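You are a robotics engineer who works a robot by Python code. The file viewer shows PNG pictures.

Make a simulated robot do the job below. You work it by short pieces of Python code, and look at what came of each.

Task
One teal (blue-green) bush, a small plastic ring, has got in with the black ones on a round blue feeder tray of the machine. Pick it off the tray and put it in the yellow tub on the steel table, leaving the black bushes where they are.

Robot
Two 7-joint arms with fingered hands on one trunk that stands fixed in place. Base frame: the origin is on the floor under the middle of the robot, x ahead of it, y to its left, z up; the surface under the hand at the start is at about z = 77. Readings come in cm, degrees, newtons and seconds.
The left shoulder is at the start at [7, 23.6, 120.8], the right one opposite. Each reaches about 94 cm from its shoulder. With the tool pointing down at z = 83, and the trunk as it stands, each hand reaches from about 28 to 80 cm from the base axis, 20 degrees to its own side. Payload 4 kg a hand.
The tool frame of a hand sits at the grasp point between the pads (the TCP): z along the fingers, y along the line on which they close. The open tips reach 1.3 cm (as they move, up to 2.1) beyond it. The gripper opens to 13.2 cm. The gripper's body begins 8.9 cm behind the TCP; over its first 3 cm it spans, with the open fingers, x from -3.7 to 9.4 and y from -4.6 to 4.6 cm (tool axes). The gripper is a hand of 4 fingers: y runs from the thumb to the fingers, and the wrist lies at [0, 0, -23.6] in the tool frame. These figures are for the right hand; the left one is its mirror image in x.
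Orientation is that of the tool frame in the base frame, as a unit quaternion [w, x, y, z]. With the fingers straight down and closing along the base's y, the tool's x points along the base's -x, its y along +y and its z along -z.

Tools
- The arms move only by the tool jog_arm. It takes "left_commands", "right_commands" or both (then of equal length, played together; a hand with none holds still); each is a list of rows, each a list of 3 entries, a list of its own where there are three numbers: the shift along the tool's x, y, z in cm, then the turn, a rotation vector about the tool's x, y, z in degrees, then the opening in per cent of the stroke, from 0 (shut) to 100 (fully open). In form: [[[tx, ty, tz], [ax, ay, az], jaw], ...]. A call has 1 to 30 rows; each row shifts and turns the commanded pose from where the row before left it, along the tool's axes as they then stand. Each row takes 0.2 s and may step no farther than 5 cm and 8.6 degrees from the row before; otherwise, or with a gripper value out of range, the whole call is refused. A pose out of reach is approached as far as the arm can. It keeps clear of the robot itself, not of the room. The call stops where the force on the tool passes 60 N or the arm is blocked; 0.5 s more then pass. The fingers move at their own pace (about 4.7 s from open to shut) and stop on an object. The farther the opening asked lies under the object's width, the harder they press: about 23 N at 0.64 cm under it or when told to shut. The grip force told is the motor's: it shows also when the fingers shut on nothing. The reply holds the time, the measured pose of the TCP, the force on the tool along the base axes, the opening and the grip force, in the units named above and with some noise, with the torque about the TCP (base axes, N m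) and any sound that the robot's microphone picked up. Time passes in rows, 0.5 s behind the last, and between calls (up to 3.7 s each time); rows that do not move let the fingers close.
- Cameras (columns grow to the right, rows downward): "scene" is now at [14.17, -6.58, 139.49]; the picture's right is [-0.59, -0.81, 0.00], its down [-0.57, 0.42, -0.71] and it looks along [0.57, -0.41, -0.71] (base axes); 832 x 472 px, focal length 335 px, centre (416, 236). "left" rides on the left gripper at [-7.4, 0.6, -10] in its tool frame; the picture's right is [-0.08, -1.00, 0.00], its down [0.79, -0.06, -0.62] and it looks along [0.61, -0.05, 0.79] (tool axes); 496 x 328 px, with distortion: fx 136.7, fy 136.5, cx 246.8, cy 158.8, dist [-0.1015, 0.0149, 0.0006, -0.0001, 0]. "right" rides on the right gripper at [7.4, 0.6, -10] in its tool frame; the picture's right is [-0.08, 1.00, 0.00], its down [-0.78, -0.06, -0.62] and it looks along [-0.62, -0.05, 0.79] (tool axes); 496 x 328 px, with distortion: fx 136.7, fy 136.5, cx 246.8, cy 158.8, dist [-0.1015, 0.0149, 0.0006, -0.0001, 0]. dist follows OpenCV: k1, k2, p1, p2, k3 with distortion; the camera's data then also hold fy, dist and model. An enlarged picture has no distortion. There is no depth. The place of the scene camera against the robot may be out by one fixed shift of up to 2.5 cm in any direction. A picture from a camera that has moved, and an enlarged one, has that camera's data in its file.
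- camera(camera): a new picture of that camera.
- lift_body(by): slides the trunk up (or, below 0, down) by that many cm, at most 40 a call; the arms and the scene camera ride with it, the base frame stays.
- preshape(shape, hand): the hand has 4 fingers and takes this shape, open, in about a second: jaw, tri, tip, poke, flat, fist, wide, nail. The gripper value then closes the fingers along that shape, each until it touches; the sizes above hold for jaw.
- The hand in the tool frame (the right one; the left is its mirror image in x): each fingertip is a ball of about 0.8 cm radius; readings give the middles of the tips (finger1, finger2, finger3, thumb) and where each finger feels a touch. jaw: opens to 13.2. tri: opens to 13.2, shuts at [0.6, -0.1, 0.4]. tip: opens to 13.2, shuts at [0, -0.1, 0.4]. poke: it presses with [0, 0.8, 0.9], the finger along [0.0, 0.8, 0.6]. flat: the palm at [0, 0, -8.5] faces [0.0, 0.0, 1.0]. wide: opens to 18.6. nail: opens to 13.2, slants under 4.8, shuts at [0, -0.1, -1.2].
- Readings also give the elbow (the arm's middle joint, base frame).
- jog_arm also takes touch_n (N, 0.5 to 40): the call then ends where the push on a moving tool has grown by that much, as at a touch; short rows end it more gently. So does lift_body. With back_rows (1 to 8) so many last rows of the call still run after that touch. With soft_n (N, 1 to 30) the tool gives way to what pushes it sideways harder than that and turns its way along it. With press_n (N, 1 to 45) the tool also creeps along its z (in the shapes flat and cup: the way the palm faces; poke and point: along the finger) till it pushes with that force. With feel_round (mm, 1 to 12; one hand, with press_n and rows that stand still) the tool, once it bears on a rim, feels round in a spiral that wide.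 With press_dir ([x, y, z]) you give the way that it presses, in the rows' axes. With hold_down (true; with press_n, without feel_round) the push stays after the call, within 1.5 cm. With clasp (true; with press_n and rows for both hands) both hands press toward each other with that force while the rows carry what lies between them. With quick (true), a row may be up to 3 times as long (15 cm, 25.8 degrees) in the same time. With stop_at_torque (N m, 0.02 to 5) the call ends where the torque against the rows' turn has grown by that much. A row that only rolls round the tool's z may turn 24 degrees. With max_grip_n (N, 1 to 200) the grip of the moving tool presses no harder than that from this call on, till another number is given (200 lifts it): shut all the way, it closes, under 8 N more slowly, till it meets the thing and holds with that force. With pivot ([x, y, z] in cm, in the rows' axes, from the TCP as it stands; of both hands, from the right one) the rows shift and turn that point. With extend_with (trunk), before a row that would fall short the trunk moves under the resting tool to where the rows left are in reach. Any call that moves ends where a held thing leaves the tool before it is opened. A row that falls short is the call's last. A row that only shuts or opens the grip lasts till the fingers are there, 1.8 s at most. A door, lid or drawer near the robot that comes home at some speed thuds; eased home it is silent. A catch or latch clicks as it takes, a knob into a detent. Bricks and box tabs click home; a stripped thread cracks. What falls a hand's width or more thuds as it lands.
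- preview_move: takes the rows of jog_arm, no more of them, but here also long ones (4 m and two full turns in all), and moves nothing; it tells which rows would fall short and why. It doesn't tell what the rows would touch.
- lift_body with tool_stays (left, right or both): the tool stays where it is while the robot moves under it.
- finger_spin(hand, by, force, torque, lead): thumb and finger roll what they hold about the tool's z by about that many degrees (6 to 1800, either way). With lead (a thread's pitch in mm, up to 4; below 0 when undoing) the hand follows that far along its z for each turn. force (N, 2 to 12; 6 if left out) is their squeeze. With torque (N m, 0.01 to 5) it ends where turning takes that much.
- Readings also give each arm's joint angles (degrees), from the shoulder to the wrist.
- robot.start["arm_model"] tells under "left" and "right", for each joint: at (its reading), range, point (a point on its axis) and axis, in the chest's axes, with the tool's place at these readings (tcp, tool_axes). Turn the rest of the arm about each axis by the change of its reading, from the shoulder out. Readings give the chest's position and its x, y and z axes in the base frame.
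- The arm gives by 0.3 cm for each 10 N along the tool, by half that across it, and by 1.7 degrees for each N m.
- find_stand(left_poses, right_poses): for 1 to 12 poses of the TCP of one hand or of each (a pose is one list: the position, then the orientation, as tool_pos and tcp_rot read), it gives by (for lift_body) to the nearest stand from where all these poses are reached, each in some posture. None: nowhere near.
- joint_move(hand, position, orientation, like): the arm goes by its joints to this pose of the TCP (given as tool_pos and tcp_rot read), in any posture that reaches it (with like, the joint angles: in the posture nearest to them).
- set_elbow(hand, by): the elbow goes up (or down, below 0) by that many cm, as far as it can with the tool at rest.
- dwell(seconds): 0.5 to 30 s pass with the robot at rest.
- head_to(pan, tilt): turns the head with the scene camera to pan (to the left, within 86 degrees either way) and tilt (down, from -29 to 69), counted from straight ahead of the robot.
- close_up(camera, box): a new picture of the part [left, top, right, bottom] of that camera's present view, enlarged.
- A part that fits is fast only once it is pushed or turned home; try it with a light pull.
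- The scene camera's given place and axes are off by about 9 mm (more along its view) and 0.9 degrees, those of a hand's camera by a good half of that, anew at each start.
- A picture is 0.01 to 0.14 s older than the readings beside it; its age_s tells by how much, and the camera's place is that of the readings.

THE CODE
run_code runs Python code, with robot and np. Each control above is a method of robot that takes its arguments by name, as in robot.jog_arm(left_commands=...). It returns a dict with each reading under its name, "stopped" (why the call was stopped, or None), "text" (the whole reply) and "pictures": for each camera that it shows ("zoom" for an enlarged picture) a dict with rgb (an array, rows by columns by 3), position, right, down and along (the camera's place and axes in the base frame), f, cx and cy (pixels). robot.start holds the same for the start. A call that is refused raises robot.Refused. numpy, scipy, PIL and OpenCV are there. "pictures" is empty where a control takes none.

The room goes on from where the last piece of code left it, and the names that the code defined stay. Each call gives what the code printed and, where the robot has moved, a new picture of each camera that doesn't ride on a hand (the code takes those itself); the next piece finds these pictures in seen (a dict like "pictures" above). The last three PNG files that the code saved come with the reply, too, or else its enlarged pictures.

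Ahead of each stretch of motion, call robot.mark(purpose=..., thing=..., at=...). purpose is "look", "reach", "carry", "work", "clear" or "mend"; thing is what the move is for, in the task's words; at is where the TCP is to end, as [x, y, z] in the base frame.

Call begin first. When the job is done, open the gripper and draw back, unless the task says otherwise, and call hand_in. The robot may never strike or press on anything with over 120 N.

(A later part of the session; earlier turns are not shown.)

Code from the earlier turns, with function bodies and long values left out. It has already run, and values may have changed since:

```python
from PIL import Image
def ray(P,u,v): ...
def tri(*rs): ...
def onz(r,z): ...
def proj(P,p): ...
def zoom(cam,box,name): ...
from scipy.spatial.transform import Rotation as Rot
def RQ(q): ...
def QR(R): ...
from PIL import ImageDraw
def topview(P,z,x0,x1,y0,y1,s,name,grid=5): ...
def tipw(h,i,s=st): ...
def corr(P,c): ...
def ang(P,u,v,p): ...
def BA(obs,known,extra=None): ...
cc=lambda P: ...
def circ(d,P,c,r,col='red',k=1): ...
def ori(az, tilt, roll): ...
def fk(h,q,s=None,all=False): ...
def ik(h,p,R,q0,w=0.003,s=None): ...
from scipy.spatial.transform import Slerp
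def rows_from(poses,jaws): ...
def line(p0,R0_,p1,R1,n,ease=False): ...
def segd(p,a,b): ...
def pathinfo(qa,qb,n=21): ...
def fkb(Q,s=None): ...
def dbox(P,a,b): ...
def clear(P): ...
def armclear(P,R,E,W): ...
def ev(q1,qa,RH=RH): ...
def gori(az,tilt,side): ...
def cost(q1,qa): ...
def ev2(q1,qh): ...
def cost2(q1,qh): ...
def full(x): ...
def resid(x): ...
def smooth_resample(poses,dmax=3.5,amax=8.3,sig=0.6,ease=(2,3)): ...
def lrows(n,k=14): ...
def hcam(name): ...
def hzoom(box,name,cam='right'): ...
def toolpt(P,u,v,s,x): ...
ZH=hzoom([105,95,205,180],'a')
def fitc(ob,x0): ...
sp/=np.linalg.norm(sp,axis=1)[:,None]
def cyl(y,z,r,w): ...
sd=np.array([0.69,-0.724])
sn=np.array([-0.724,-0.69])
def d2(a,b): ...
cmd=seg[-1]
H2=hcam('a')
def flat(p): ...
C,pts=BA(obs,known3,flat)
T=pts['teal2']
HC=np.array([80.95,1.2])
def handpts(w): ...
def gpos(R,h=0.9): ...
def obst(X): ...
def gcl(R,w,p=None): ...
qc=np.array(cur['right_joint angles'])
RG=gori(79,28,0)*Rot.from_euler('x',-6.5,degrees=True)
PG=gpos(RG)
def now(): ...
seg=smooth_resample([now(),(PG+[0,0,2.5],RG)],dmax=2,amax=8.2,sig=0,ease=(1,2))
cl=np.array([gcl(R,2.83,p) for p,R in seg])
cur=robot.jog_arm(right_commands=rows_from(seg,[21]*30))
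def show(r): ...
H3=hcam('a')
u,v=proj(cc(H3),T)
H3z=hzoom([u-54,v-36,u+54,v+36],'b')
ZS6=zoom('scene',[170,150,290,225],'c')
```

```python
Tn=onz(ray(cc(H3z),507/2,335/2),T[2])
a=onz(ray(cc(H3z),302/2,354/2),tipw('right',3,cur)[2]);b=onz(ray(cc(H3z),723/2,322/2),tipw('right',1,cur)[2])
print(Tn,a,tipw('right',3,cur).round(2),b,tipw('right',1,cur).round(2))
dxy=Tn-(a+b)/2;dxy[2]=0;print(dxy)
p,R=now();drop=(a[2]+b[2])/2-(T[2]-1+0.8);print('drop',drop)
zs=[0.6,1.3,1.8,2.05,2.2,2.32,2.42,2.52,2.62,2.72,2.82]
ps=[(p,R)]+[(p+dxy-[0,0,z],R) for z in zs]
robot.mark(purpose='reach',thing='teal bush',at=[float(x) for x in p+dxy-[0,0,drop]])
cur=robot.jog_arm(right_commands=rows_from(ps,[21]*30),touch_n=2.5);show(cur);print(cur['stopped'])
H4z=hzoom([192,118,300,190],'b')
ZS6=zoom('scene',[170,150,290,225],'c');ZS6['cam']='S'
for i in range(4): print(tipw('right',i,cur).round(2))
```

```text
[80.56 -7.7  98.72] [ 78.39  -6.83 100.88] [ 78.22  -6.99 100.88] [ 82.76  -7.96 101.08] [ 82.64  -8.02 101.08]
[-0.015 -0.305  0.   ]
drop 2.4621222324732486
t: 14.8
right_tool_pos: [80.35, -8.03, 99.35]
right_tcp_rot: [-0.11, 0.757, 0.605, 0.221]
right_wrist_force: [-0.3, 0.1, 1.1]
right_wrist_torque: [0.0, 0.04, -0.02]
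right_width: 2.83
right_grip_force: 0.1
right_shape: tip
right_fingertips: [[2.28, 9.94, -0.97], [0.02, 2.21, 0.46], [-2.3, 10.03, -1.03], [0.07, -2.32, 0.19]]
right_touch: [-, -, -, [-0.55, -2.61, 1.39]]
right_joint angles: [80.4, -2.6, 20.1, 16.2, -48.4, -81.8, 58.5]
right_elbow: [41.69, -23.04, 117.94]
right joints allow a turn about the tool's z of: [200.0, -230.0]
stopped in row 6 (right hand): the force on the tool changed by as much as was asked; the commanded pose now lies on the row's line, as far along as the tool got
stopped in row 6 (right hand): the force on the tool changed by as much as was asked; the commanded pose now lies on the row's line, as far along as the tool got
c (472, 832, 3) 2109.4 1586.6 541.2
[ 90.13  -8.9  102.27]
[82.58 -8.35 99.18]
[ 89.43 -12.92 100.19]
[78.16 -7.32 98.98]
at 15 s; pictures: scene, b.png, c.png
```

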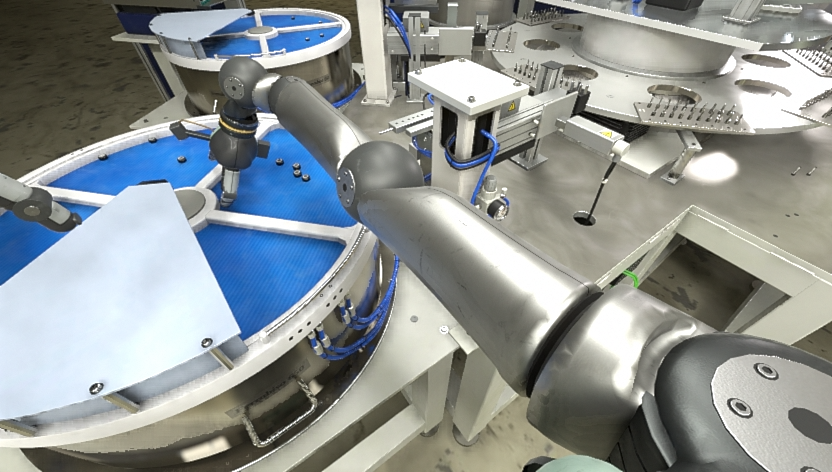

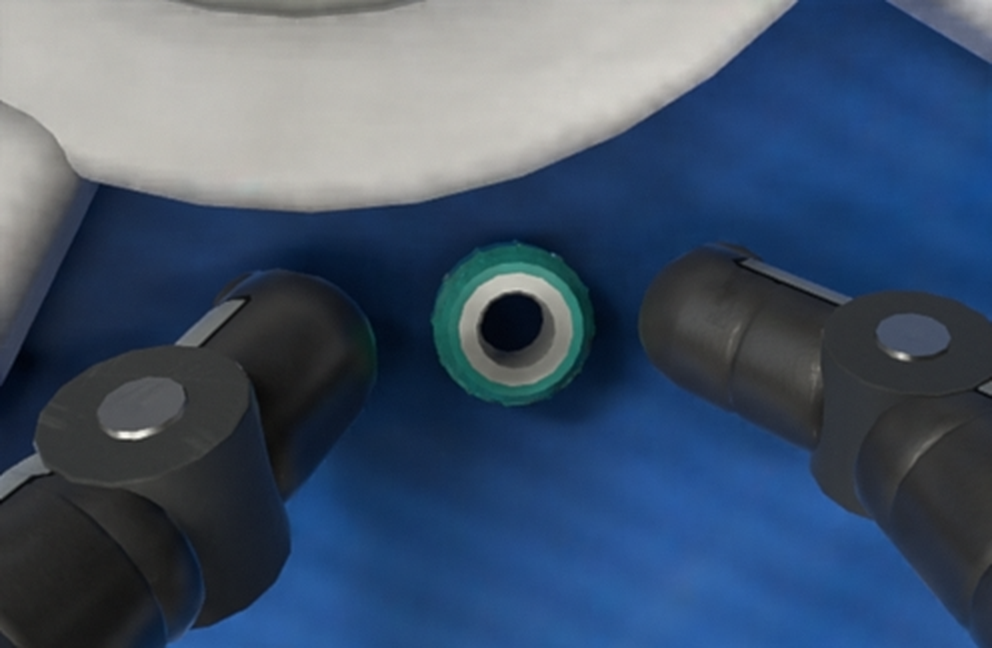

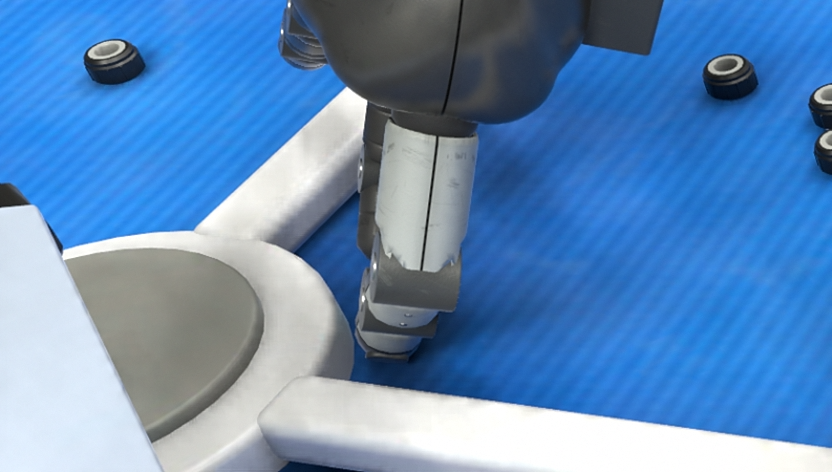

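```python
p,R=now();print('tray z',(p+R.apply(cur['right_touch'][3]))[2] if not isinstance(cur['right_touch'],str) else cur['right_touch'])
robot.mark(purpose='reach',thing='teal bush',at=[float(x) for x in p])
cur=robot.jog_arm(right_commands=[[[0,0,0],[0,0,0],0]]*2,max_grip_n=5,press_n=3,press_dir=[float(x) for x in R.inv().apply([0,0,-1])]);show(cur)
H5z=hzoom([192,118,300,190],'b')
ZS6=zoom('scene',[190,165,270,215],'c');ZS6['cam']='S'
for i in range(4): print(tipw('right',i,cur).round(2))
```

```text
tray z 97.6089188462173
t: 17.1
right_tool_pos: [80.38, -8.03, 99.33]
right_tcp_rot: [-0.11, 0.757, 0.604, 0.222]
right_wrist_force: [0.2, 0.4, 4.5]
right_mean force: [0.48, 0.24, 3.6]
right_wrist_torque: [-0.02, -0.03, 0.01]
right_width: 0.97
right_grip_force: 5.3
right_shape: tip
right_fingertips: [[2.34, 8.49, -0.02], [-0.09, 1.13, 0.59], [-2.31, 8.45, 0.01], [-0.01, -1.37, 0.24]]
right_touch: [-, [-0.14, 0.71, 0.84], -, [-0.12, -0.85, 0.64]]
right_joint angles: [80.2, -2.6, 19.9, 16.4, -48.6, -81.6, 58.6]
right_elbow: [41.55, -23.13, 118.27]
right joints allow a turn about the tool's z of: [200.0, -230.0]
c (472, 832, 3) 3164.1 2171.8 670.2
[ 88.96  -8.1  101.31]
[81.57 -8.13 98.89]
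[ 88.13 -12.1   99.1 ]
[79.11 -7.6  98.98]
at 17 s; pictures: scene, b.png, c.png
```

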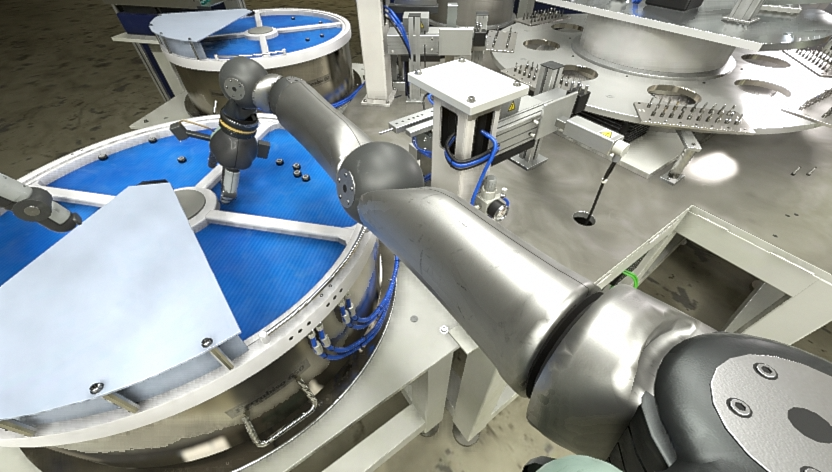

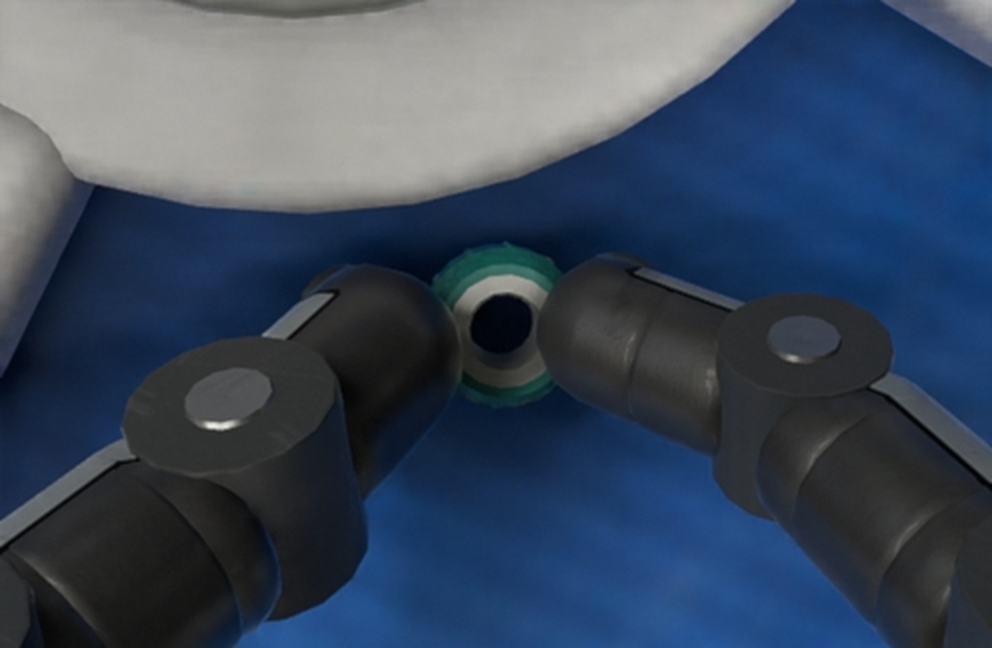

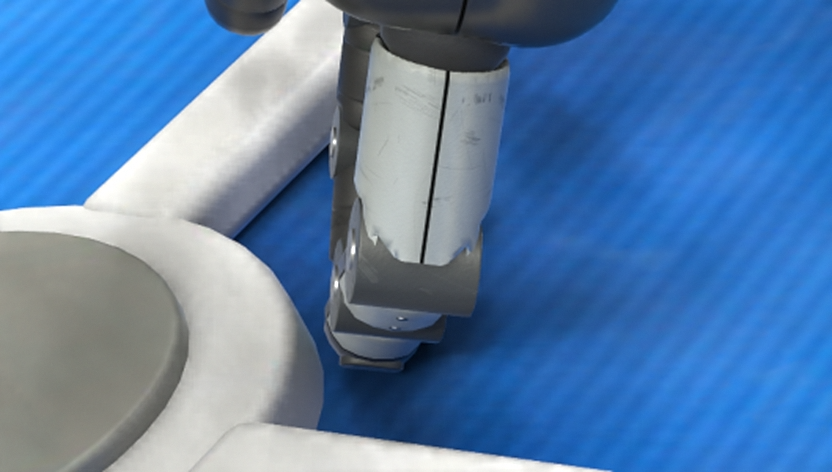

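```python
p,R=now()
ps=[(p,R)]+[(p+[0,0,z],R) for z in (0.3,0.9,1.7,2.4)]
robot.mark(purpose='carry',thing='teal bush',at=[float(x) for x in ps[-1][0]])
cur=robot.jog_arm(right_commands=rows_from(ps,[0]*30));show(cur)
H6z=hzoom([192,118,300,190],'b')
ZS6=zoom('scene',[190,165,270,215],'c');ZS6['cam']='S'
```

```text
t: 18.5
right_tool_pos: [80.59, -7.92, 101.49]
right_tcp_rot: [-0.11, 0.758, 0.604, 0.22]
right_wrist_force: [-0.7, -0.1, 0.3]
right_wrist_torque: [0.01, -0.01, 0.01]
right_width: 0.43
right_grip_force: 0.0
right_shape: tip
right_fingertips: [[2.32, 9.36, -0.51], [0.01, 0.71, 0.41], [-2.2, 9.44, -0.52], [0.01, -1.13, 0.31]]
right_joint angles: [81.8, -3.2, 22.1, 17.2, -47.6, -84.8, 58.2]
right_elbow: [41.71, -22.69, 118.71]
right joints allow a turn about the tool's z of: [200.0, -230.0]
stopped in row 4 (right hand): the held thing left the tool; the commanded pose is now the measured one
c (472, 832, 3) 3164.1 2171.8 670.2
at 19 s; pictures: scene, b.png, c.png
```

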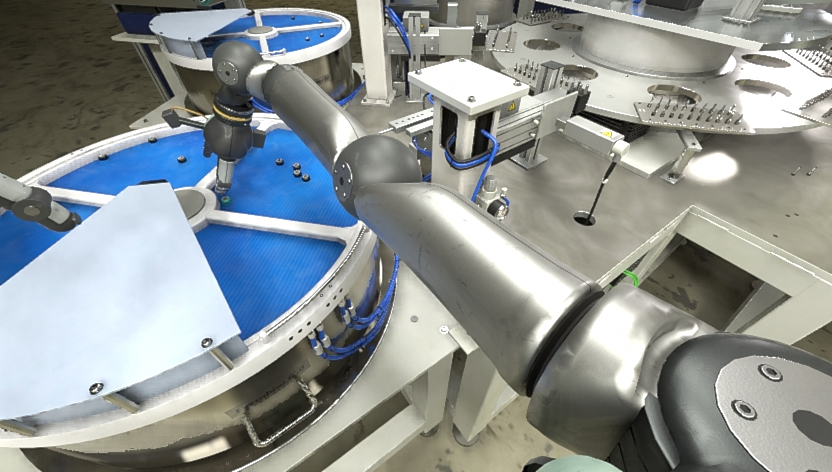

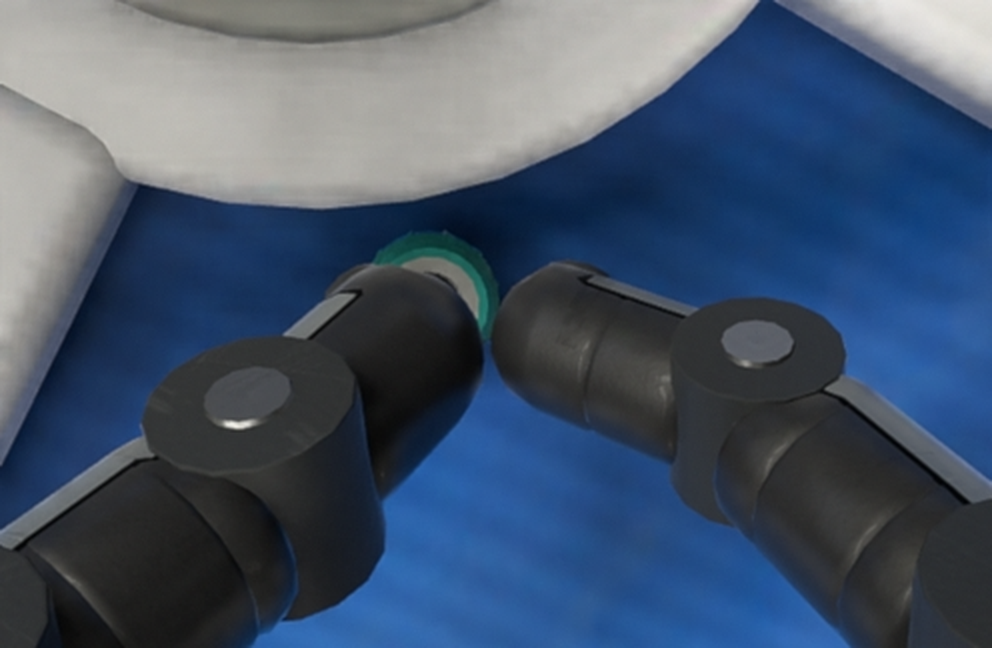

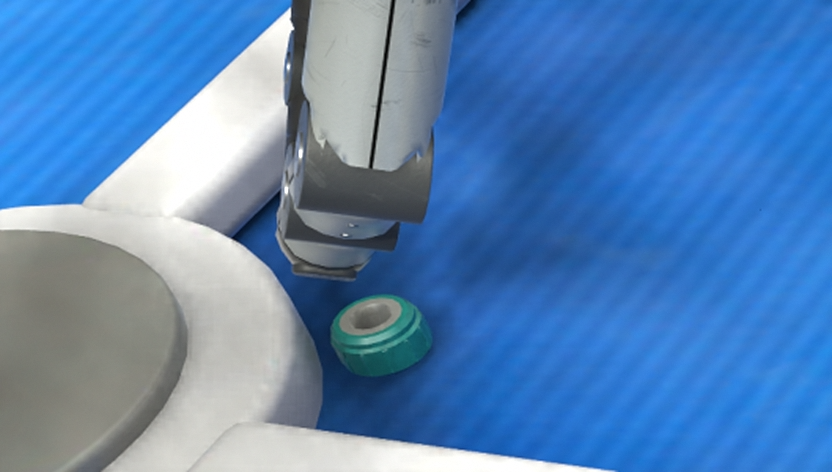

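```python
T=onz(ray(cc(ZS6),371,316),T[2]);print(T)
p,R=now();RN=gori(77,20,0)*Rot.from_euler('x',-6.5,degrees=True)
pt=np.array([T[0],T[1]-0.1,103.4])
ps=line(p,R,pt,RN,3)
print(robot.preview_move(right_commands=rows_from(ps,[21]*30))['text'])
robot.mark(purpose='mend',thing='teal bush',at=[float(x) for x in pt])
cur=robot.jog_arm(right_commands=rows_from(ps,[21]*30))
cur=robot.preshape(shape='nail',hand='right');show(cur)
H7z=hzoom([192,118,300,190],'b');s7=cur
H7=hcam('a')
```

```text
[79.68 -7.21 98.72]
every row is in reach
right fingertips at the last pose, as now bent (base frame): [[88.9, -7.8, 105.7], [80.3, -7.4, 103.1], [88.0, -12.0, 104.2], [78.5, -6.9, 103.0]]
t: 20.5
right_tool_pos: [79.48, -7.23, 103.43]
right_tcp_rot: [-0.066, 0.776, 0.603, 0.173]
right_wrist_force: [-0.8, 0.5, 0.7]
right_wrist_torque: [0.0, 0.01, -0.03]
right_width: 13.21
right_grip_force: 0.1
right_shape: nail
right_fingertips: [[2.37, 10.22, -1.19], [-0.04, 7.27, 0.62], [-2.29, 10.18, -1.28], [0.07, -7.13, 0.56]]
right_joint angles: [83.7, -5.7, 17.4, 19.0, -48.2, -90.3, 64.2]
right_elbow: [42.14, -20.91, 120.04]
at 20 s; pictures: scene, b.png, a.png
```

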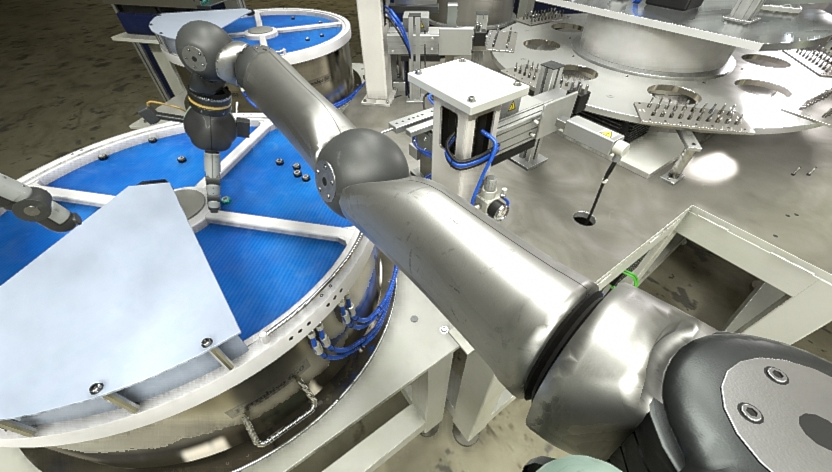

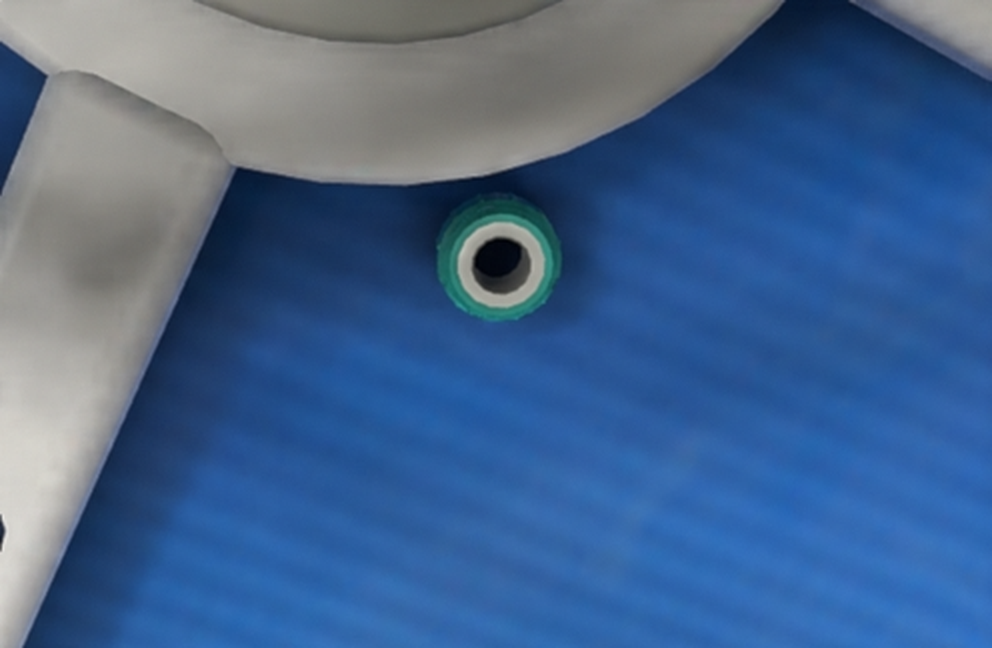

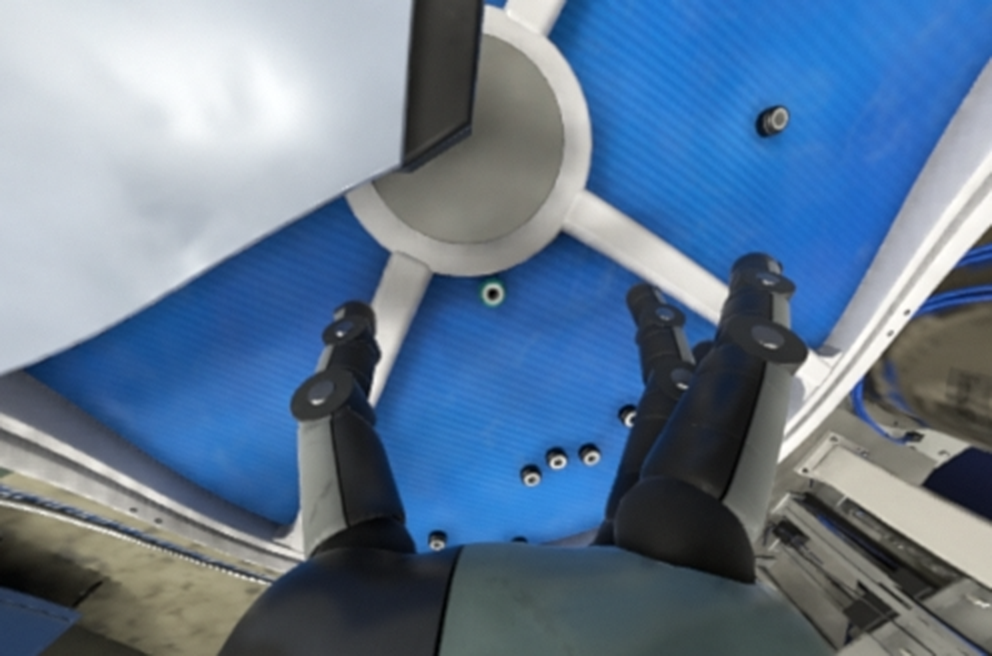

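```python
T=onz(ray(cc(H7z),501/2,265/2),T[2]);print(T,np.linalg.norm(T[:2]-HC))
p,R=now();pt=np.array([T[0],T[1]-0.1,102.2])
ps=line(p,R,pt,R,18)
robot.mark(purpose='mend',thing='teal bush',at=[float(x) for x in pt])
cur=robot.jog_arm(right_commands=rows_from(ps,[22]*30),max_grip_n=10);show(cur)
H8z=hzoom([183,112,309,196],'b');s8=cur
H8=hcam('a')
ZS6=zoom('scene',[170,140,290,215],'c');ZS6['cam']='S'
for i in range(4): print(tipw('right',i,cur).round(2))
```

```text
[79.67 -7.38 98.72] 8.674952449437404
t: 26.4
right_tool_pos: [79.94, -7.52, 102.17]
right_tcp_rot: [-0.066, 0.776, 0.603, 0.173]
right_wrist_force: [0.3, 0.0, -0.5]
right_wrist_torque: [0.01, 0.0, 0.01]
right_width: 3.04
right_grip_force: 0.1
right_shape: nail
right_fingertips: [[2.37, 10.22, -1.19], [0.02, 2.29, -1.09], [-2.29, 10.18, -1.28], [-0.01, -2.39, -1.3]]
right_joint angles: [83.0, -5.4, 16.2, 18.4, -46.1, -88.7, 62.0]
right_elbow: [41.83, -21.05, 119.86]
right joints allow a turn about the tool's z of: [190.0, -230.0]
c (472, 832, 3) 2109.4 1586.6 604.2
[ 90.02  -8.43 105.19]
[ 81.93  -8.45 103.44]
[ 88.97 -12.7  103.65]
[ 77.4   -7.3  103.12]
at 26 s; pictures: scene, b.png, a.png, c.png
```

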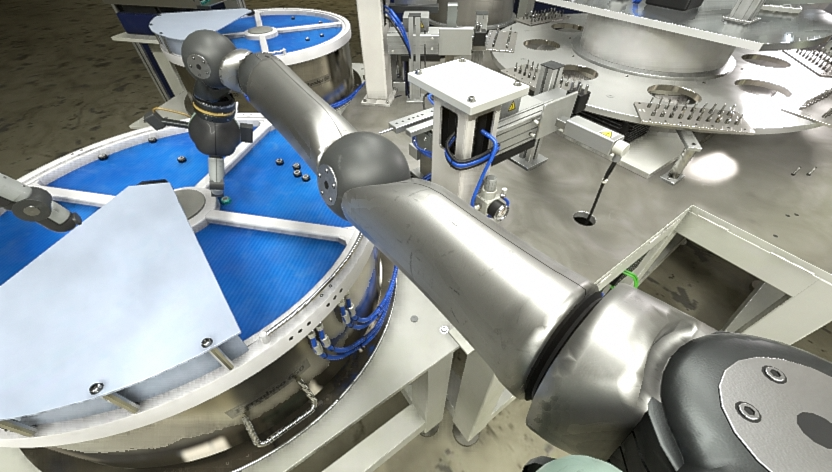

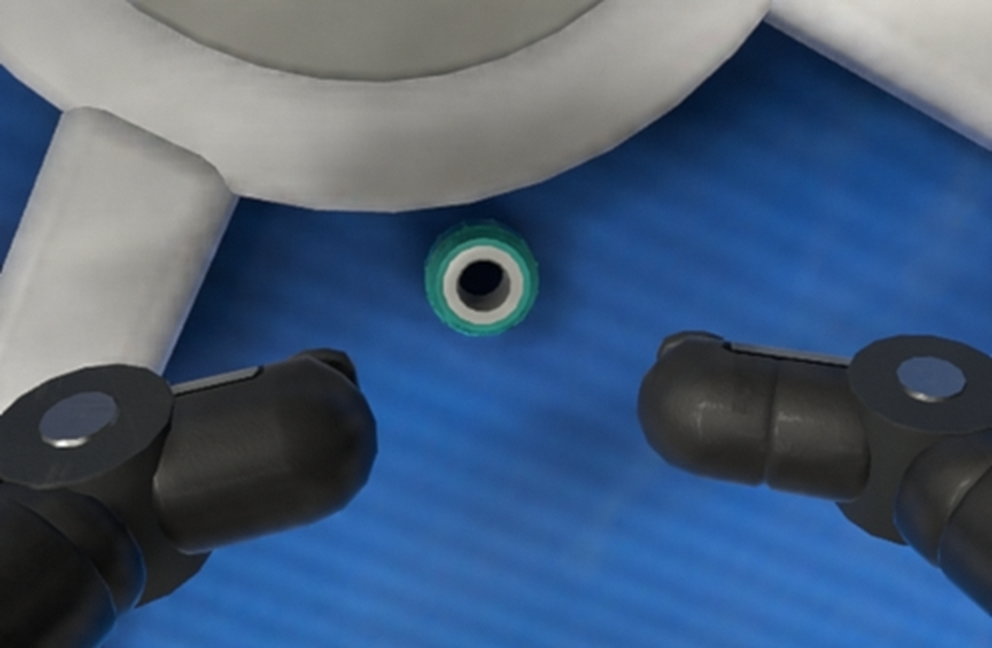

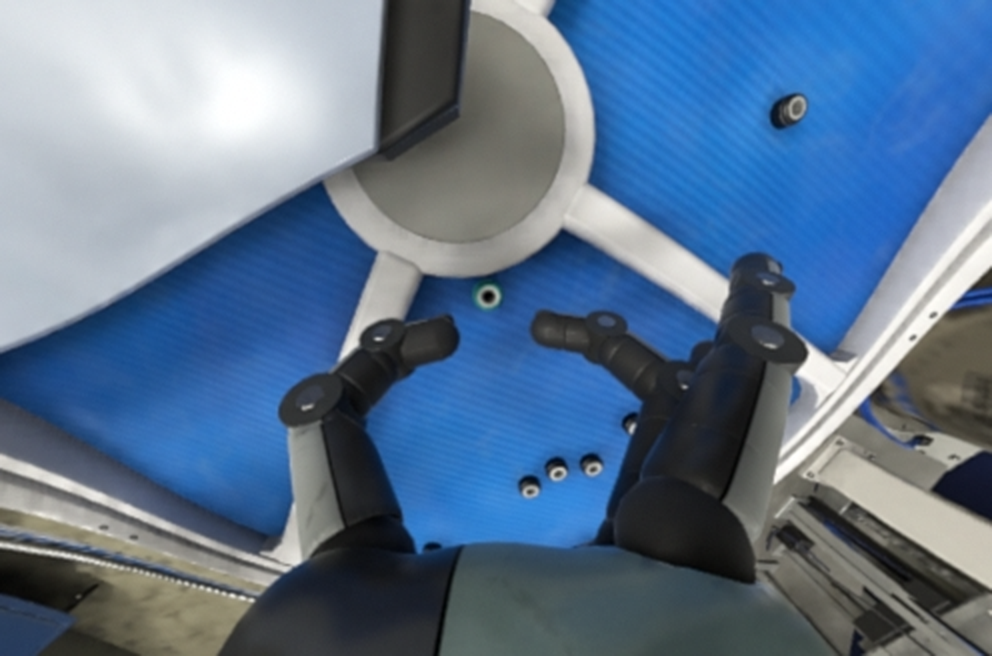

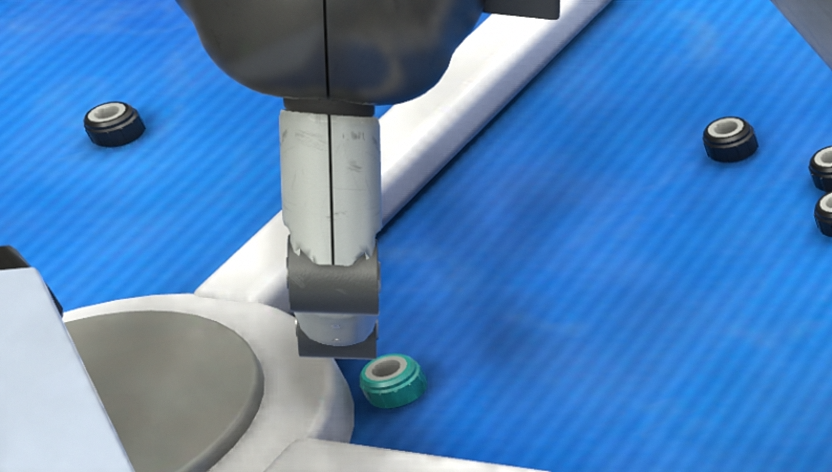

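```python
print('thumb distal',toolpt(H8z,78/2,417/2,s8,1.05),'mid',toolpt(H8,310/2,400/2,s8,1.1))
print('finger distal',toolpt(H8z,932/2,377/2,s8,0.95),'mid',toolpt(H8,683/2,378/2,s8,1.0))
print('balls',toolpt(H8z,292/2,440/2,s8,0),toolpt(H8z,708/2,406/2,s8,0))
for sl in (60,65,70,75):
    s_=np.radians(sl);al,ou=0.9,0.84
    dy,dz=al*np.sin(s_)-ou*np.cos(s_),al*np.cos(s_)+ou*np.sin(s_)
    p,R=now()
    print(sl,round(dy,2),round(dz,2),2*proj(cc(H8z),p+R.apply([0,-2.39+dy,-1.3+dz])),2*proj(cc(H8z),p+R.apply([0,2.29-dy,-1.09+dz])))
print('ball px',2*proj(cc(H8z),tipw('right',3,cur)),2*proj(cc(H8z),tipw('right',1,cur)))
T=onz(ray(cc(H8z),483/2,285/2),T[2]);print(T)
print('hub edge',[np.linalg.norm(onz(ray(cc(H8z),u/2,v/2),99.1)[:2]-HC).round(2) for u,v in ((240,196),(320,209),(390,212),(470,204),(540,183),(610,149),(680,104),(765,20))])
print('near spoke',[((onz(ray(cc(H8z),u/2,v/2),z)[:2]-HC)@sd).round(2) for u,v,z in ((238,198,98.3),(165,372,98.3),(238,198,99.2),(165,372,99.2),(64,112,99.2),(2,270,99.2))])
print('far spoke',[((onz(ray(cc(H8),u/2,v/2),z)[:2]-HC)@sn).round(2) for u,v,z in ((565,228,98.3),(715,326,98.3),(592,186,99.2),(725,280,99.2))])
H8n=hzoom([195,145,245,185],'a');H8m=hzoom([258,145,318,185],'b')
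```

```text
thumb distal [ 1.05 -4.62 -1.91] mid [ 1.1  -6.03 -5.1 ]
finger distal [ 0.95  4.1  -2.09] mid [ 1.   5.5 -5. ]
balls [ 0.   -2.68 -1.32] [ 0.    2.07 -1.22]
60 0.36 1.18 [358.6 370.4] [679.4 337.2]
65 0.46 1.14 [366.4 371.6] [671.4 339.6]
70 0.56 1.1 [374.  373.4] [664.  342.2]
75 0.65 1.04 [381.2 375.6] [656.8 345.4]
ball px [317.  437.8] [726.  395.8]
[79.71 -7.37 98.72]
hub edge [np.float64(7.22), np.float64(7.24), np.float64(7.28), np.float64(7.34), np.float64(7.34), np.float64(7.34), np.float64(7.39), np.float64(7.4)]
near spoke [np.float64(1.45), np.float64(1.45), np.float64(1.53), np.float64(1.53), np.float64(-1.04), np.float64(-1.09)]
far spoke [np.float64(1.35), np.float64(1.8), np.float64(-1.07), np.float64(-0.86)]
at 26 s; pictures: a.png, b.png
```

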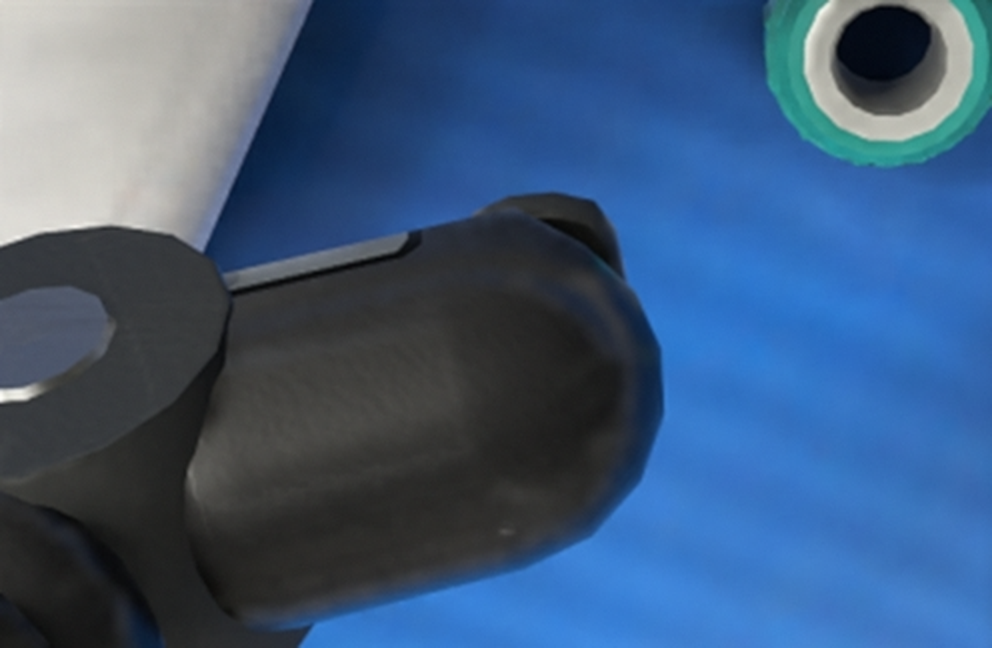

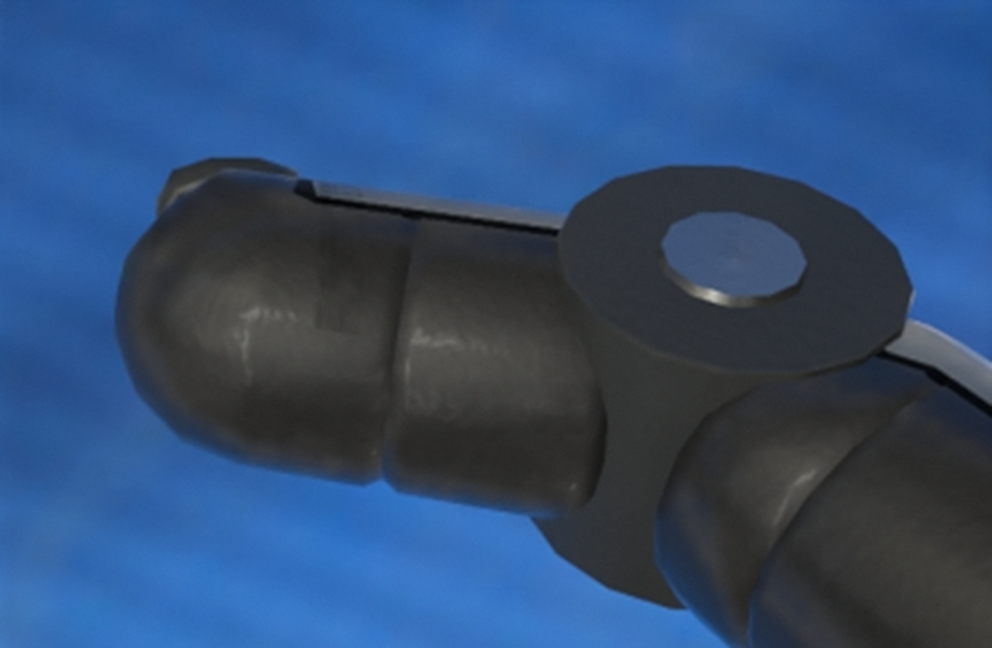

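```python
ZT=97.61
def npts(w):
    d=(w-3.04)/2
    nt=np.array([[x,-2.68-d+.56,-0.21] for x in (-.58,0,.58)]);nf=np.array([[x,2.07+d-.5,-0.05] for x in (-.5,0,.5)])
    th=np.vstack([nt,[0,-2.68-d,-1.3]+.88*sp,[0,-3.6-d,-1.6]+.92*sp,cyl(-4.62-d,-1.95,1.02,1.0),[0,-5.3-.8*d,-3.5]+1.0*sp,cyl(-6.03-.6*d,-5.1,1.15,1.1)])
    fi=np.vstack([nf,[0,2.07+d,-1.15]+.8*sp,cyl(4.1+d,-2.05,.85,.9),cyl(5.5+.6*d,-5,1,1)])
    idl=np.vstack([[x,10,-1.25]+.85*sp for x in (-2.3,2.35)]+[cyl(8.5,-3.0,.9,.9)+[x,0,0] for x in (-2.3,2.3)])
    return nt,nf,th,fi,idl
def obst(X):
    hub=min(d2(np.linalg.norm(X[:,:2]-HC,axis=1)-7.33,X[:,2]-99.45).min(),d2(np.linalg.norm(X[:,:2]-HC,axis=1)-5.4,X[:,2]-100.1).min())
    spk=min(d2(np.abs((X[:,:2]-HC)@n_-0.22)-1.28,X[:,2]-99.55).min() for n_ in (sn,sd))
    return hub,spk
def npos(R,w):
    nt,nf,*_=npts(w);c=R.apply((nt[1]+nf[1])/2);zmin=R.apply(np.vstack([nt,nf]))[:,2].min()
    return np.array([T[0]-c[0],T[1]-c[1],ZT-zmin])
def ncl(R,w,p=None):
    p=npos(R,w) if p is None else p;nt,nf,th,fi,idl=[p+R.apply(a) for a in npts(w)]
    return np.round([*obst(th),*obst(fi),obst(idl)[1],nt[1,2]-ZT,nf[1,2]-ZT,th[3:,2].min()-ZT],2)
print('th hub,spk | fi hub,spk | idle | nail h th,fi | thumb body h')
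p0,R0n=now()
for az in (82,87,92):
  for tilt in (6,12,18):
    for side in (7,10):
        R=gori(az,tilt,0)*Rot.from_euler('x',-side,degrees=True);p=npos(R,2.15)
        ps=line(p0,R0n,p+[0,0,2.5],R,3)+[(p,R)]+[(p+[k*.5,0,0],R) for k in range(1,8)]
        t=robot.preview_move(right_commands=rows_from(ps,[16]*30))['text'].split('\n')[0]
        print(az,tilt,side,ncl(R,2.15),t[29:110])
```

```text
th hub,spk | fi hub,spk | idle | nail h th,fi | thumb body h
82 6 7 [ 0.8  -0.64  0.83  2.05 -0.03  0.06  0.24  0.19] row 5, 6, 7, 8, 9, 10, 11 (row 5: the arm is stretched; short by 0.5 cm and 0.0 d
82 6 10 [ 0.8  -0.74  0.83  2.19  0.56  0.06  0.39  0.16] row 7, 8, 9, 10, 11 (row 7: the arm is stretched; short by 0.3 cm and 0.0 degrees
82 12 7 [ 0.87 -0.57  0.96  2.24  0.22  0.12  0.3   0.23] row 7, 8, 9, 10, 11 (row 7: the arm is stretched; short by 0.5 cm and 0.0 degrees
82 12 10 [ 0.85 -0.64  0.97  2.41  0.7   0.12  0.44  0.17] row 9, 10, 11 (row 9: the arm is stretched; short by 0.5 cm and 0.0 degrees; no c
82 18 7 [ 0.88 -0.5   0.99  2.43  0.45  0.18  0.35  0.25] row 8, 9, 10, 11 (row 8: the arm is stretched; short by 0.5 cm and 0.0 degrees; n
82 18 10 [ 0.85 -0.58  1.02  2.6   0.77  0.18  0.49  0.12] row 11 (row 11: the arm is stretched; short by 0.5 cm and 0.0 degrees; no clear p
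87 6 7 [ 0.98 -0.45  0.68  1.8  -0.3   0.06  0.24  0.19] row 5, 6, 7, 8, 9, 10, 11 (row 5: the arm is stretched; short by 0.7 cm and 0.0 d
87 6 10 [ 0.98 -0.52  0.68  1.96  0.15  0.06  0.39  0.16] row 7, 8, 9, 10, 11 (row 7: the arm is stretched; short by 0.4 cm and 0.0 degrees
87 12 7 [ 1.   -0.36  0.81  1.98 -0.28  0.12  0.3   0.23] row 6, 7, 8, 9, 10, 11 (row 6: the arm is stretched; short by 0.6 cm and 0.0 degr
87 12 10 [ 0.98 -0.44  0.82  2.16  0.04  0.12  0.44  0.17] row 8, 9, 10, 11 (row 8: the arm is stretched; short by 0.3 cm and 0.0 degrees; n
87 18 7 [ 1.01 -0.27  0.87  2.16 -0.28  0.18  0.35  0.25] row 7, 8, 9, 10, 11 (row 7: the arm is stretched; short by 0.6 cm and 0.0 degrees
87 18 10 [ 0.98 -0.36  0.89  2.35  0.02  0.18  0.49  0.12] row 10, 11 (row 10: the arm is stretched; short by 0.5 cm and 0.0 degrees; no cle
92 6 7 [ 1.13 -0.19  0.53  1.57 -0.52  0.06  0.24  0.19] row 5, 6, 7, 8, 9, 10, 11 (row 5: the arm is stretched; short by 0.5 cm and 0.0 d
92 6 10 [ 1.12 -0.25  0.53  1.75  0.07  0.06  0.39  0.16] row 7, 8, 9, 10, 11 (row 7: the arm is stretched; short by 0.6 cm and 0.0 degrees
92 12 7 [ 1.13 -0.09  0.65  1.75 -0.68  0.12  0.3   0.23] row 5, 6, 7, 8, 9, 10, 11 (row 5: the arm is stretched; short by 0.5 cm and 0.0 d
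92 12 10 [ 1.11 -0.17  0.67  1.94 -0.16  0.12  0.44  0.17] row 8, 9, 10, 11 (row 8: the arm is stretched; short by 0.7 cm and 0.0 degrees; n
92 18 7 [ 1.14  0.01  0.75  1.91 -0.79  0.18  0.35  0.25] row 6, 7, 8, 9, 10, 11 (row 6: the arm is stretched; short by 0.5 cm and 0.0 degr
92 18 10 [ 1.11 -0.08  0.77  2.11 -0.32  0.18  0.49  0.12] row 8, 9, 10, 11 (row 8: the arm is stretched; short by 0.4 cm and 0.0 degrees; n
at 26 s; pictures: scene
```

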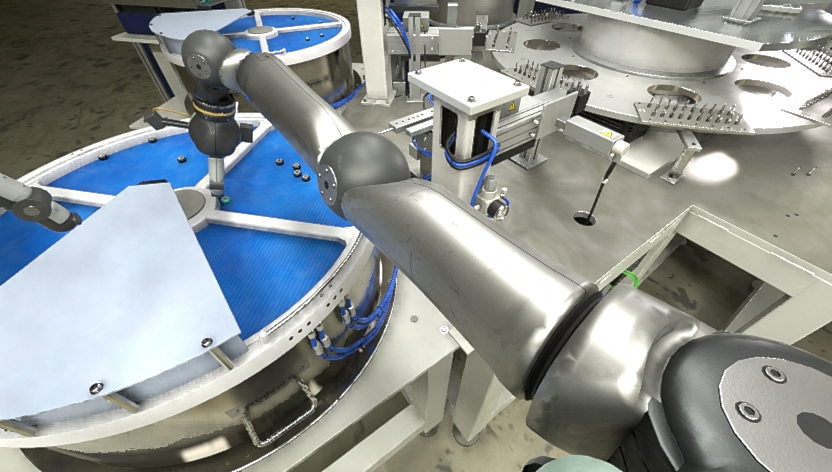

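```python
def npos2(R,w,gt=0.28,dx=0.15):
    nt,nf,*_=npts(w);p=npos(R,w);yd=R.apply([0,1,0]);yd[2]=0;yd/=np.linalg.norm(yd);xd=np.array([-yd[1],yd[0],0])
    half=np.linalg.norm(R.apply(nf[1]-nt[1])[:2])/2
    return p+yd*(half-0.93-gt)-xd*dx
print('th hub,spk | fi hub,spk | idle | nail h th,fi | thumb body h')
for az in (92,96,100,104):
  for tilt in (3,7,11):
    for side in (10,11.5):
        R=gori(az,tilt,0)*Rot.from_euler('x',-side,degrees=True);p=npos2(R,2.0)
        ps=line(p0,R0n,p+[0,0,2.5],R,4)[:1]+line(p0,R0n,p+[0,0,2.5],R,3)[1:]+[(p,R)]+[(p+[k*.5,0,0],R) for k in range(1,8)]
        t=robot.preview_move(right_commands=rows_from(ps,[16]*30))['text'].split('\n')[0]
        print(az,tilt,side,ncl(R,2.0,p),t[t.find('('):][:50])
```

```text
th hub,spk | fi hub,spk | idle | nail h th,fi | thumb body h
92 3 10 [ 1.19 -0.06  0.62  1.72  0.16  0.03  0.33  0.13] (row 6: the arm is stretched; short by 0.4 cm and 
92 3 11.5 [ 1.19 -0.09  0.62  1.81  0.45  0.03  0.4   0.11] (row 8: the arm is stretched; short by 0.4 cm and 
92 7 10 [ 1.21 -0.    0.71  1.84  0.02  0.07  0.37  0.17] (row 7: the arm is stretched; short by 0.6 cm and 
92 7 11.5 [ 1.2  -0.03  0.71  1.94  0.31  0.07  0.44  0.13] (row 8: the arm is stretched; short by 0.5 cm and 
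92 11 10 [ 1.2   0.06  0.8   1.97 -0.13  0.11  0.41  0.17] (row 7: the arm is stretched; short by 0.4 cm and 
92 11 11.5 [1.2  0.02 0.81 2.08 0.16 0.11 0.48 0.1 ] (row 9: the arm is stretched; short by 0.7 cm and 
96 3 10 [1.3  0.17 0.5  1.57 0.16 0.03 0.33 0.13] (row 6: the arm is stretched; short by 0.5 cm and 
96 3 11.5 [1.3  0.15 0.5  1.66 0.45 0.03 0.4  0.11] (row 7: the arm is stretched; short by 0.3 cm and 
96 7 10 [1.3  0.24 0.59 1.69 0.02 0.07 0.37 0.17] (row 6: the arm is stretched; short by 0.4 cm and 
96 7 11.5 [1.29 0.2  0.59 1.79 0.31 0.07 0.44 0.13] (row 8: the arm is stretched; short by 0.6 cm and 
96 11 10 [ 1.29  0.29  0.68  1.8  -0.13  0.11  0.41  0.17] (row 7: the arm is stretched; short by 0.7 cm and 
96 11 11.5 [1.29 0.26 0.69 1.92 0.16 0.11 0.48 0.1 ] (row 8: the arm is stretched; short by 0.5 cm and 
100 3 10 [1.39 0.42 0.29 1.43 0.16 0.03 0.33 0.13] (row 6: the arm is stretched; short by 0.4 cm and 
100 3 11.5 [1.39 0.4  0.36 1.54 0.45 0.03 0.4  0.11] (row 7: the arm is stretched; short by 0.3 cm and 
100 7 10 [1.39 0.49 0.44 1.55 0.02 0.07 0.37 0.17] (row 6: the arm is stretched; short by 0.4 cm and 
100 7 11.5 [1.38 0.46 0.48 1.66 0.31 0.07 0.44 0.13] (row 7: the arm is stretched; short by 0.3 cm and 
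100 11 10 [ 1.38  0.55  0.56  1.66 -0.13  0.11  0.41  0.17] (row 6: the arm is stretched; short by 0.5 cm and 
100 11 11.5 [1.38 0.51 0.57 1.77 0.16 0.11 0.48 0.1 ] (row 7: the arm is stretched; short by 0.4 cm and 
104 3 10 [1.48 0.69 0.1  1.32 0.16 0.03 0.33 0.13] (row 6: the arm is stretched; short by 0.5 cm and 
104 3 11.5 [1.48 0.67 0.22 1.43 0.45 0.03 0.4  0.11] (row 7: the arm is stretched; short by 0.4 cm and 
104 7 10 [1.47 0.76 0.25 1.42 0.02 0.07 0.37 0.17] (row 6: the arm is stretched; short by 0.6 cm and 
104 7 11.5 [1.47 0.73 0.35 1.54 0.31 0.07 0.44 0.13] (row 7: the arm is stretched; short by 0.5 cm and 
104 11 10 [ 1.47  0.82  0.39  1.53 -0.13  0.11  0.41  0.17] (row 6: the arm is stretched; short by 0.8 cm and 
104 11 11.5 [1.47 0.78 0.45 1.65 0.16 0.11 0.48 0.1 ] (row 7: the arm is stretched; short by 0.6 cm and
at 26 s; pictures: scene
```

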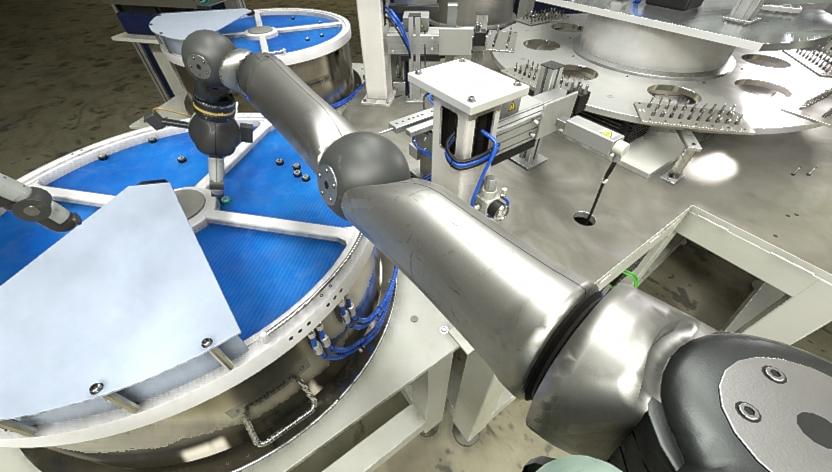

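```python
print('cover corner',tri(ray(cc(H8),378/2,147/2),ray(cc(H3),355/2,130/2),ray(cc(ZH),336/2,258/2),ray(cc(H2),254/2,447/2)))
print('black corner',tri(ray(cc(H8),459/2,106/2),ray(cc(H3),440/2,96/2),ray(cc(ZH),410/2,183/2)))
ZC=zoom('scene',[125,85,245,160],'c');ZC['cam']='S'
p,R=now();im=Image.fromarray(ZC['rgb']);d=ImageDraw.Draw(im)
for t in ([7.4,.6,-10],[8.4,-1.5,-9.1],[8.4,2.7,-9.1],[9.4,-1.5,-10.5],[9.4,2.7,-10.5]):
    u,v=proj(cc(ZC),p+R.apply(t));d.ellipse([u-3,v-3,u+3,v+3],fill='red')
im.save('c.png')
RN=gori(99,7,0)*Rot.from_euler('x',-11.5,degrees=True);PN=npos2(RN,2.0);print(PN,ncl(RN,2.0,PN))
print((PN+RN.apply([[8.4,-1.5,-9.1],[8.4,2.7,-9.1],[9.4,-1.5,-10.5],[4,-4.6,-8.9]])).round(1))
```

```text
cover corner (array([ 78.5 ,  -0.67, 106.01]), [0.03, 0.11, 0.13, 0.01])
black corner (array([ 80.94,  -0.38, 105.73]), [0.02, 0.13, 0.14])
c (472, 832, 3) 2109.4 1869.8 950.3
[80.12379375 -7.4499547  97.79304492] [1.36 0.39 0.51 1.69 0.31 0.07 0.44 0.13]
[[ 75.7  -0.8 107.4]
 [ 79.8  -0.2 108.2]
 [ 75.3   0.  108.9]
 [ 73.4  -5.5 106. ]]
at 26 s; pictures: c.png
```

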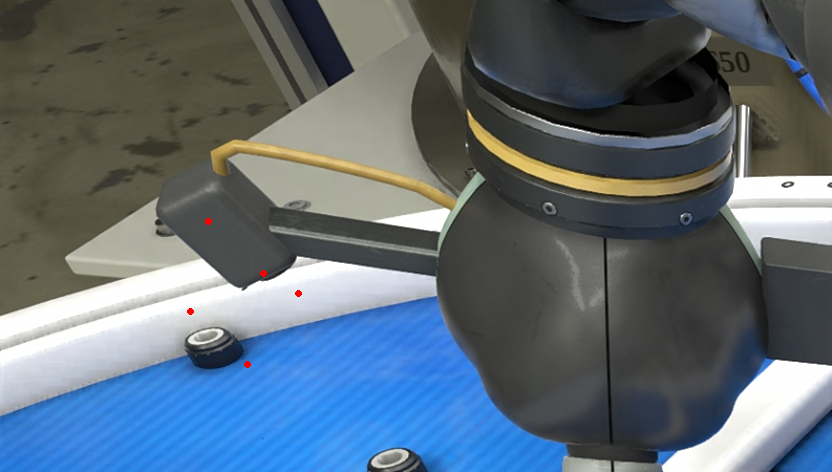

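```python
p,R=now()
seg=smooth_resample([(p,R),(PN+[0,0,3.0],Slerp([0,1],Rot.concatenate([R,RN]))(0.8)),(PN+[0,0,1.8],RN)],dmax=0.8,amax=7,sig=0.3,ease=(1,1))
cl=np.array([ncl(R_,2.6,p_) for p_,R_ in seg]);print(len(seg),cl.min(0))
robot.mark(purpose='mend',thing='teal bush',at=[float(x) for x in seg[-1][0]])
cur=robot.jog_arm(right_commands=rows_from(seg,[15]*30),touch_n=4);show(cur)
H9z=hzoom([171,104,321,204],'b');s9=cur
H9=hcam('a')
ZS6=zoom('scene',[130,125,290,225],'c');ZS6['cam']='S'
for i in range(4): print(tipw('right',i,cur).round(2))
print(2*proj(cc(H9z),T))
```

```text
7 [1.49 0.53 0.85 2.68 2.11 1.81 2.3  1.88]
t: 28.6
right_tool_pos: [79.93, -7.4, 99.58]
right_tcp_rot: [0.019, 0.649, 0.752, 0.114]
right_wrist_force: [-0.7, -0.1, -0.5]
right_wrist_torque: [0.02, 0.01, -0.02]
right_width: 2.09
right_grip_force: 0.1
right_shape: nail
right_fingertips: [[2.32, 9.97, -1.07], [-0.04, 1.78, -1.08], [-2.31, 9.93, -1.05], [-0.03, -2.01, -1.33]]
right_joint angles: [82.7, -7.6, 5.3, 17.2, -34.7, -88.2, 32.6]
right_elbow: [41.63, -19.11, 119.56]
right joints allow a turn about the tool's z of: [200.0, -200.0]
c (472, 832, 3) 1582.1 1388.3 523.9
[ 89.06  -3.97 102.85]
[ 81.48  -7.36 100.98]
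[ 89.76  -8.51 102.27]
[ 77.75  -7.89 100.48]
[483.4 322.8]
at 29 s; pictures: scene, b.png, a.png, c.png
```

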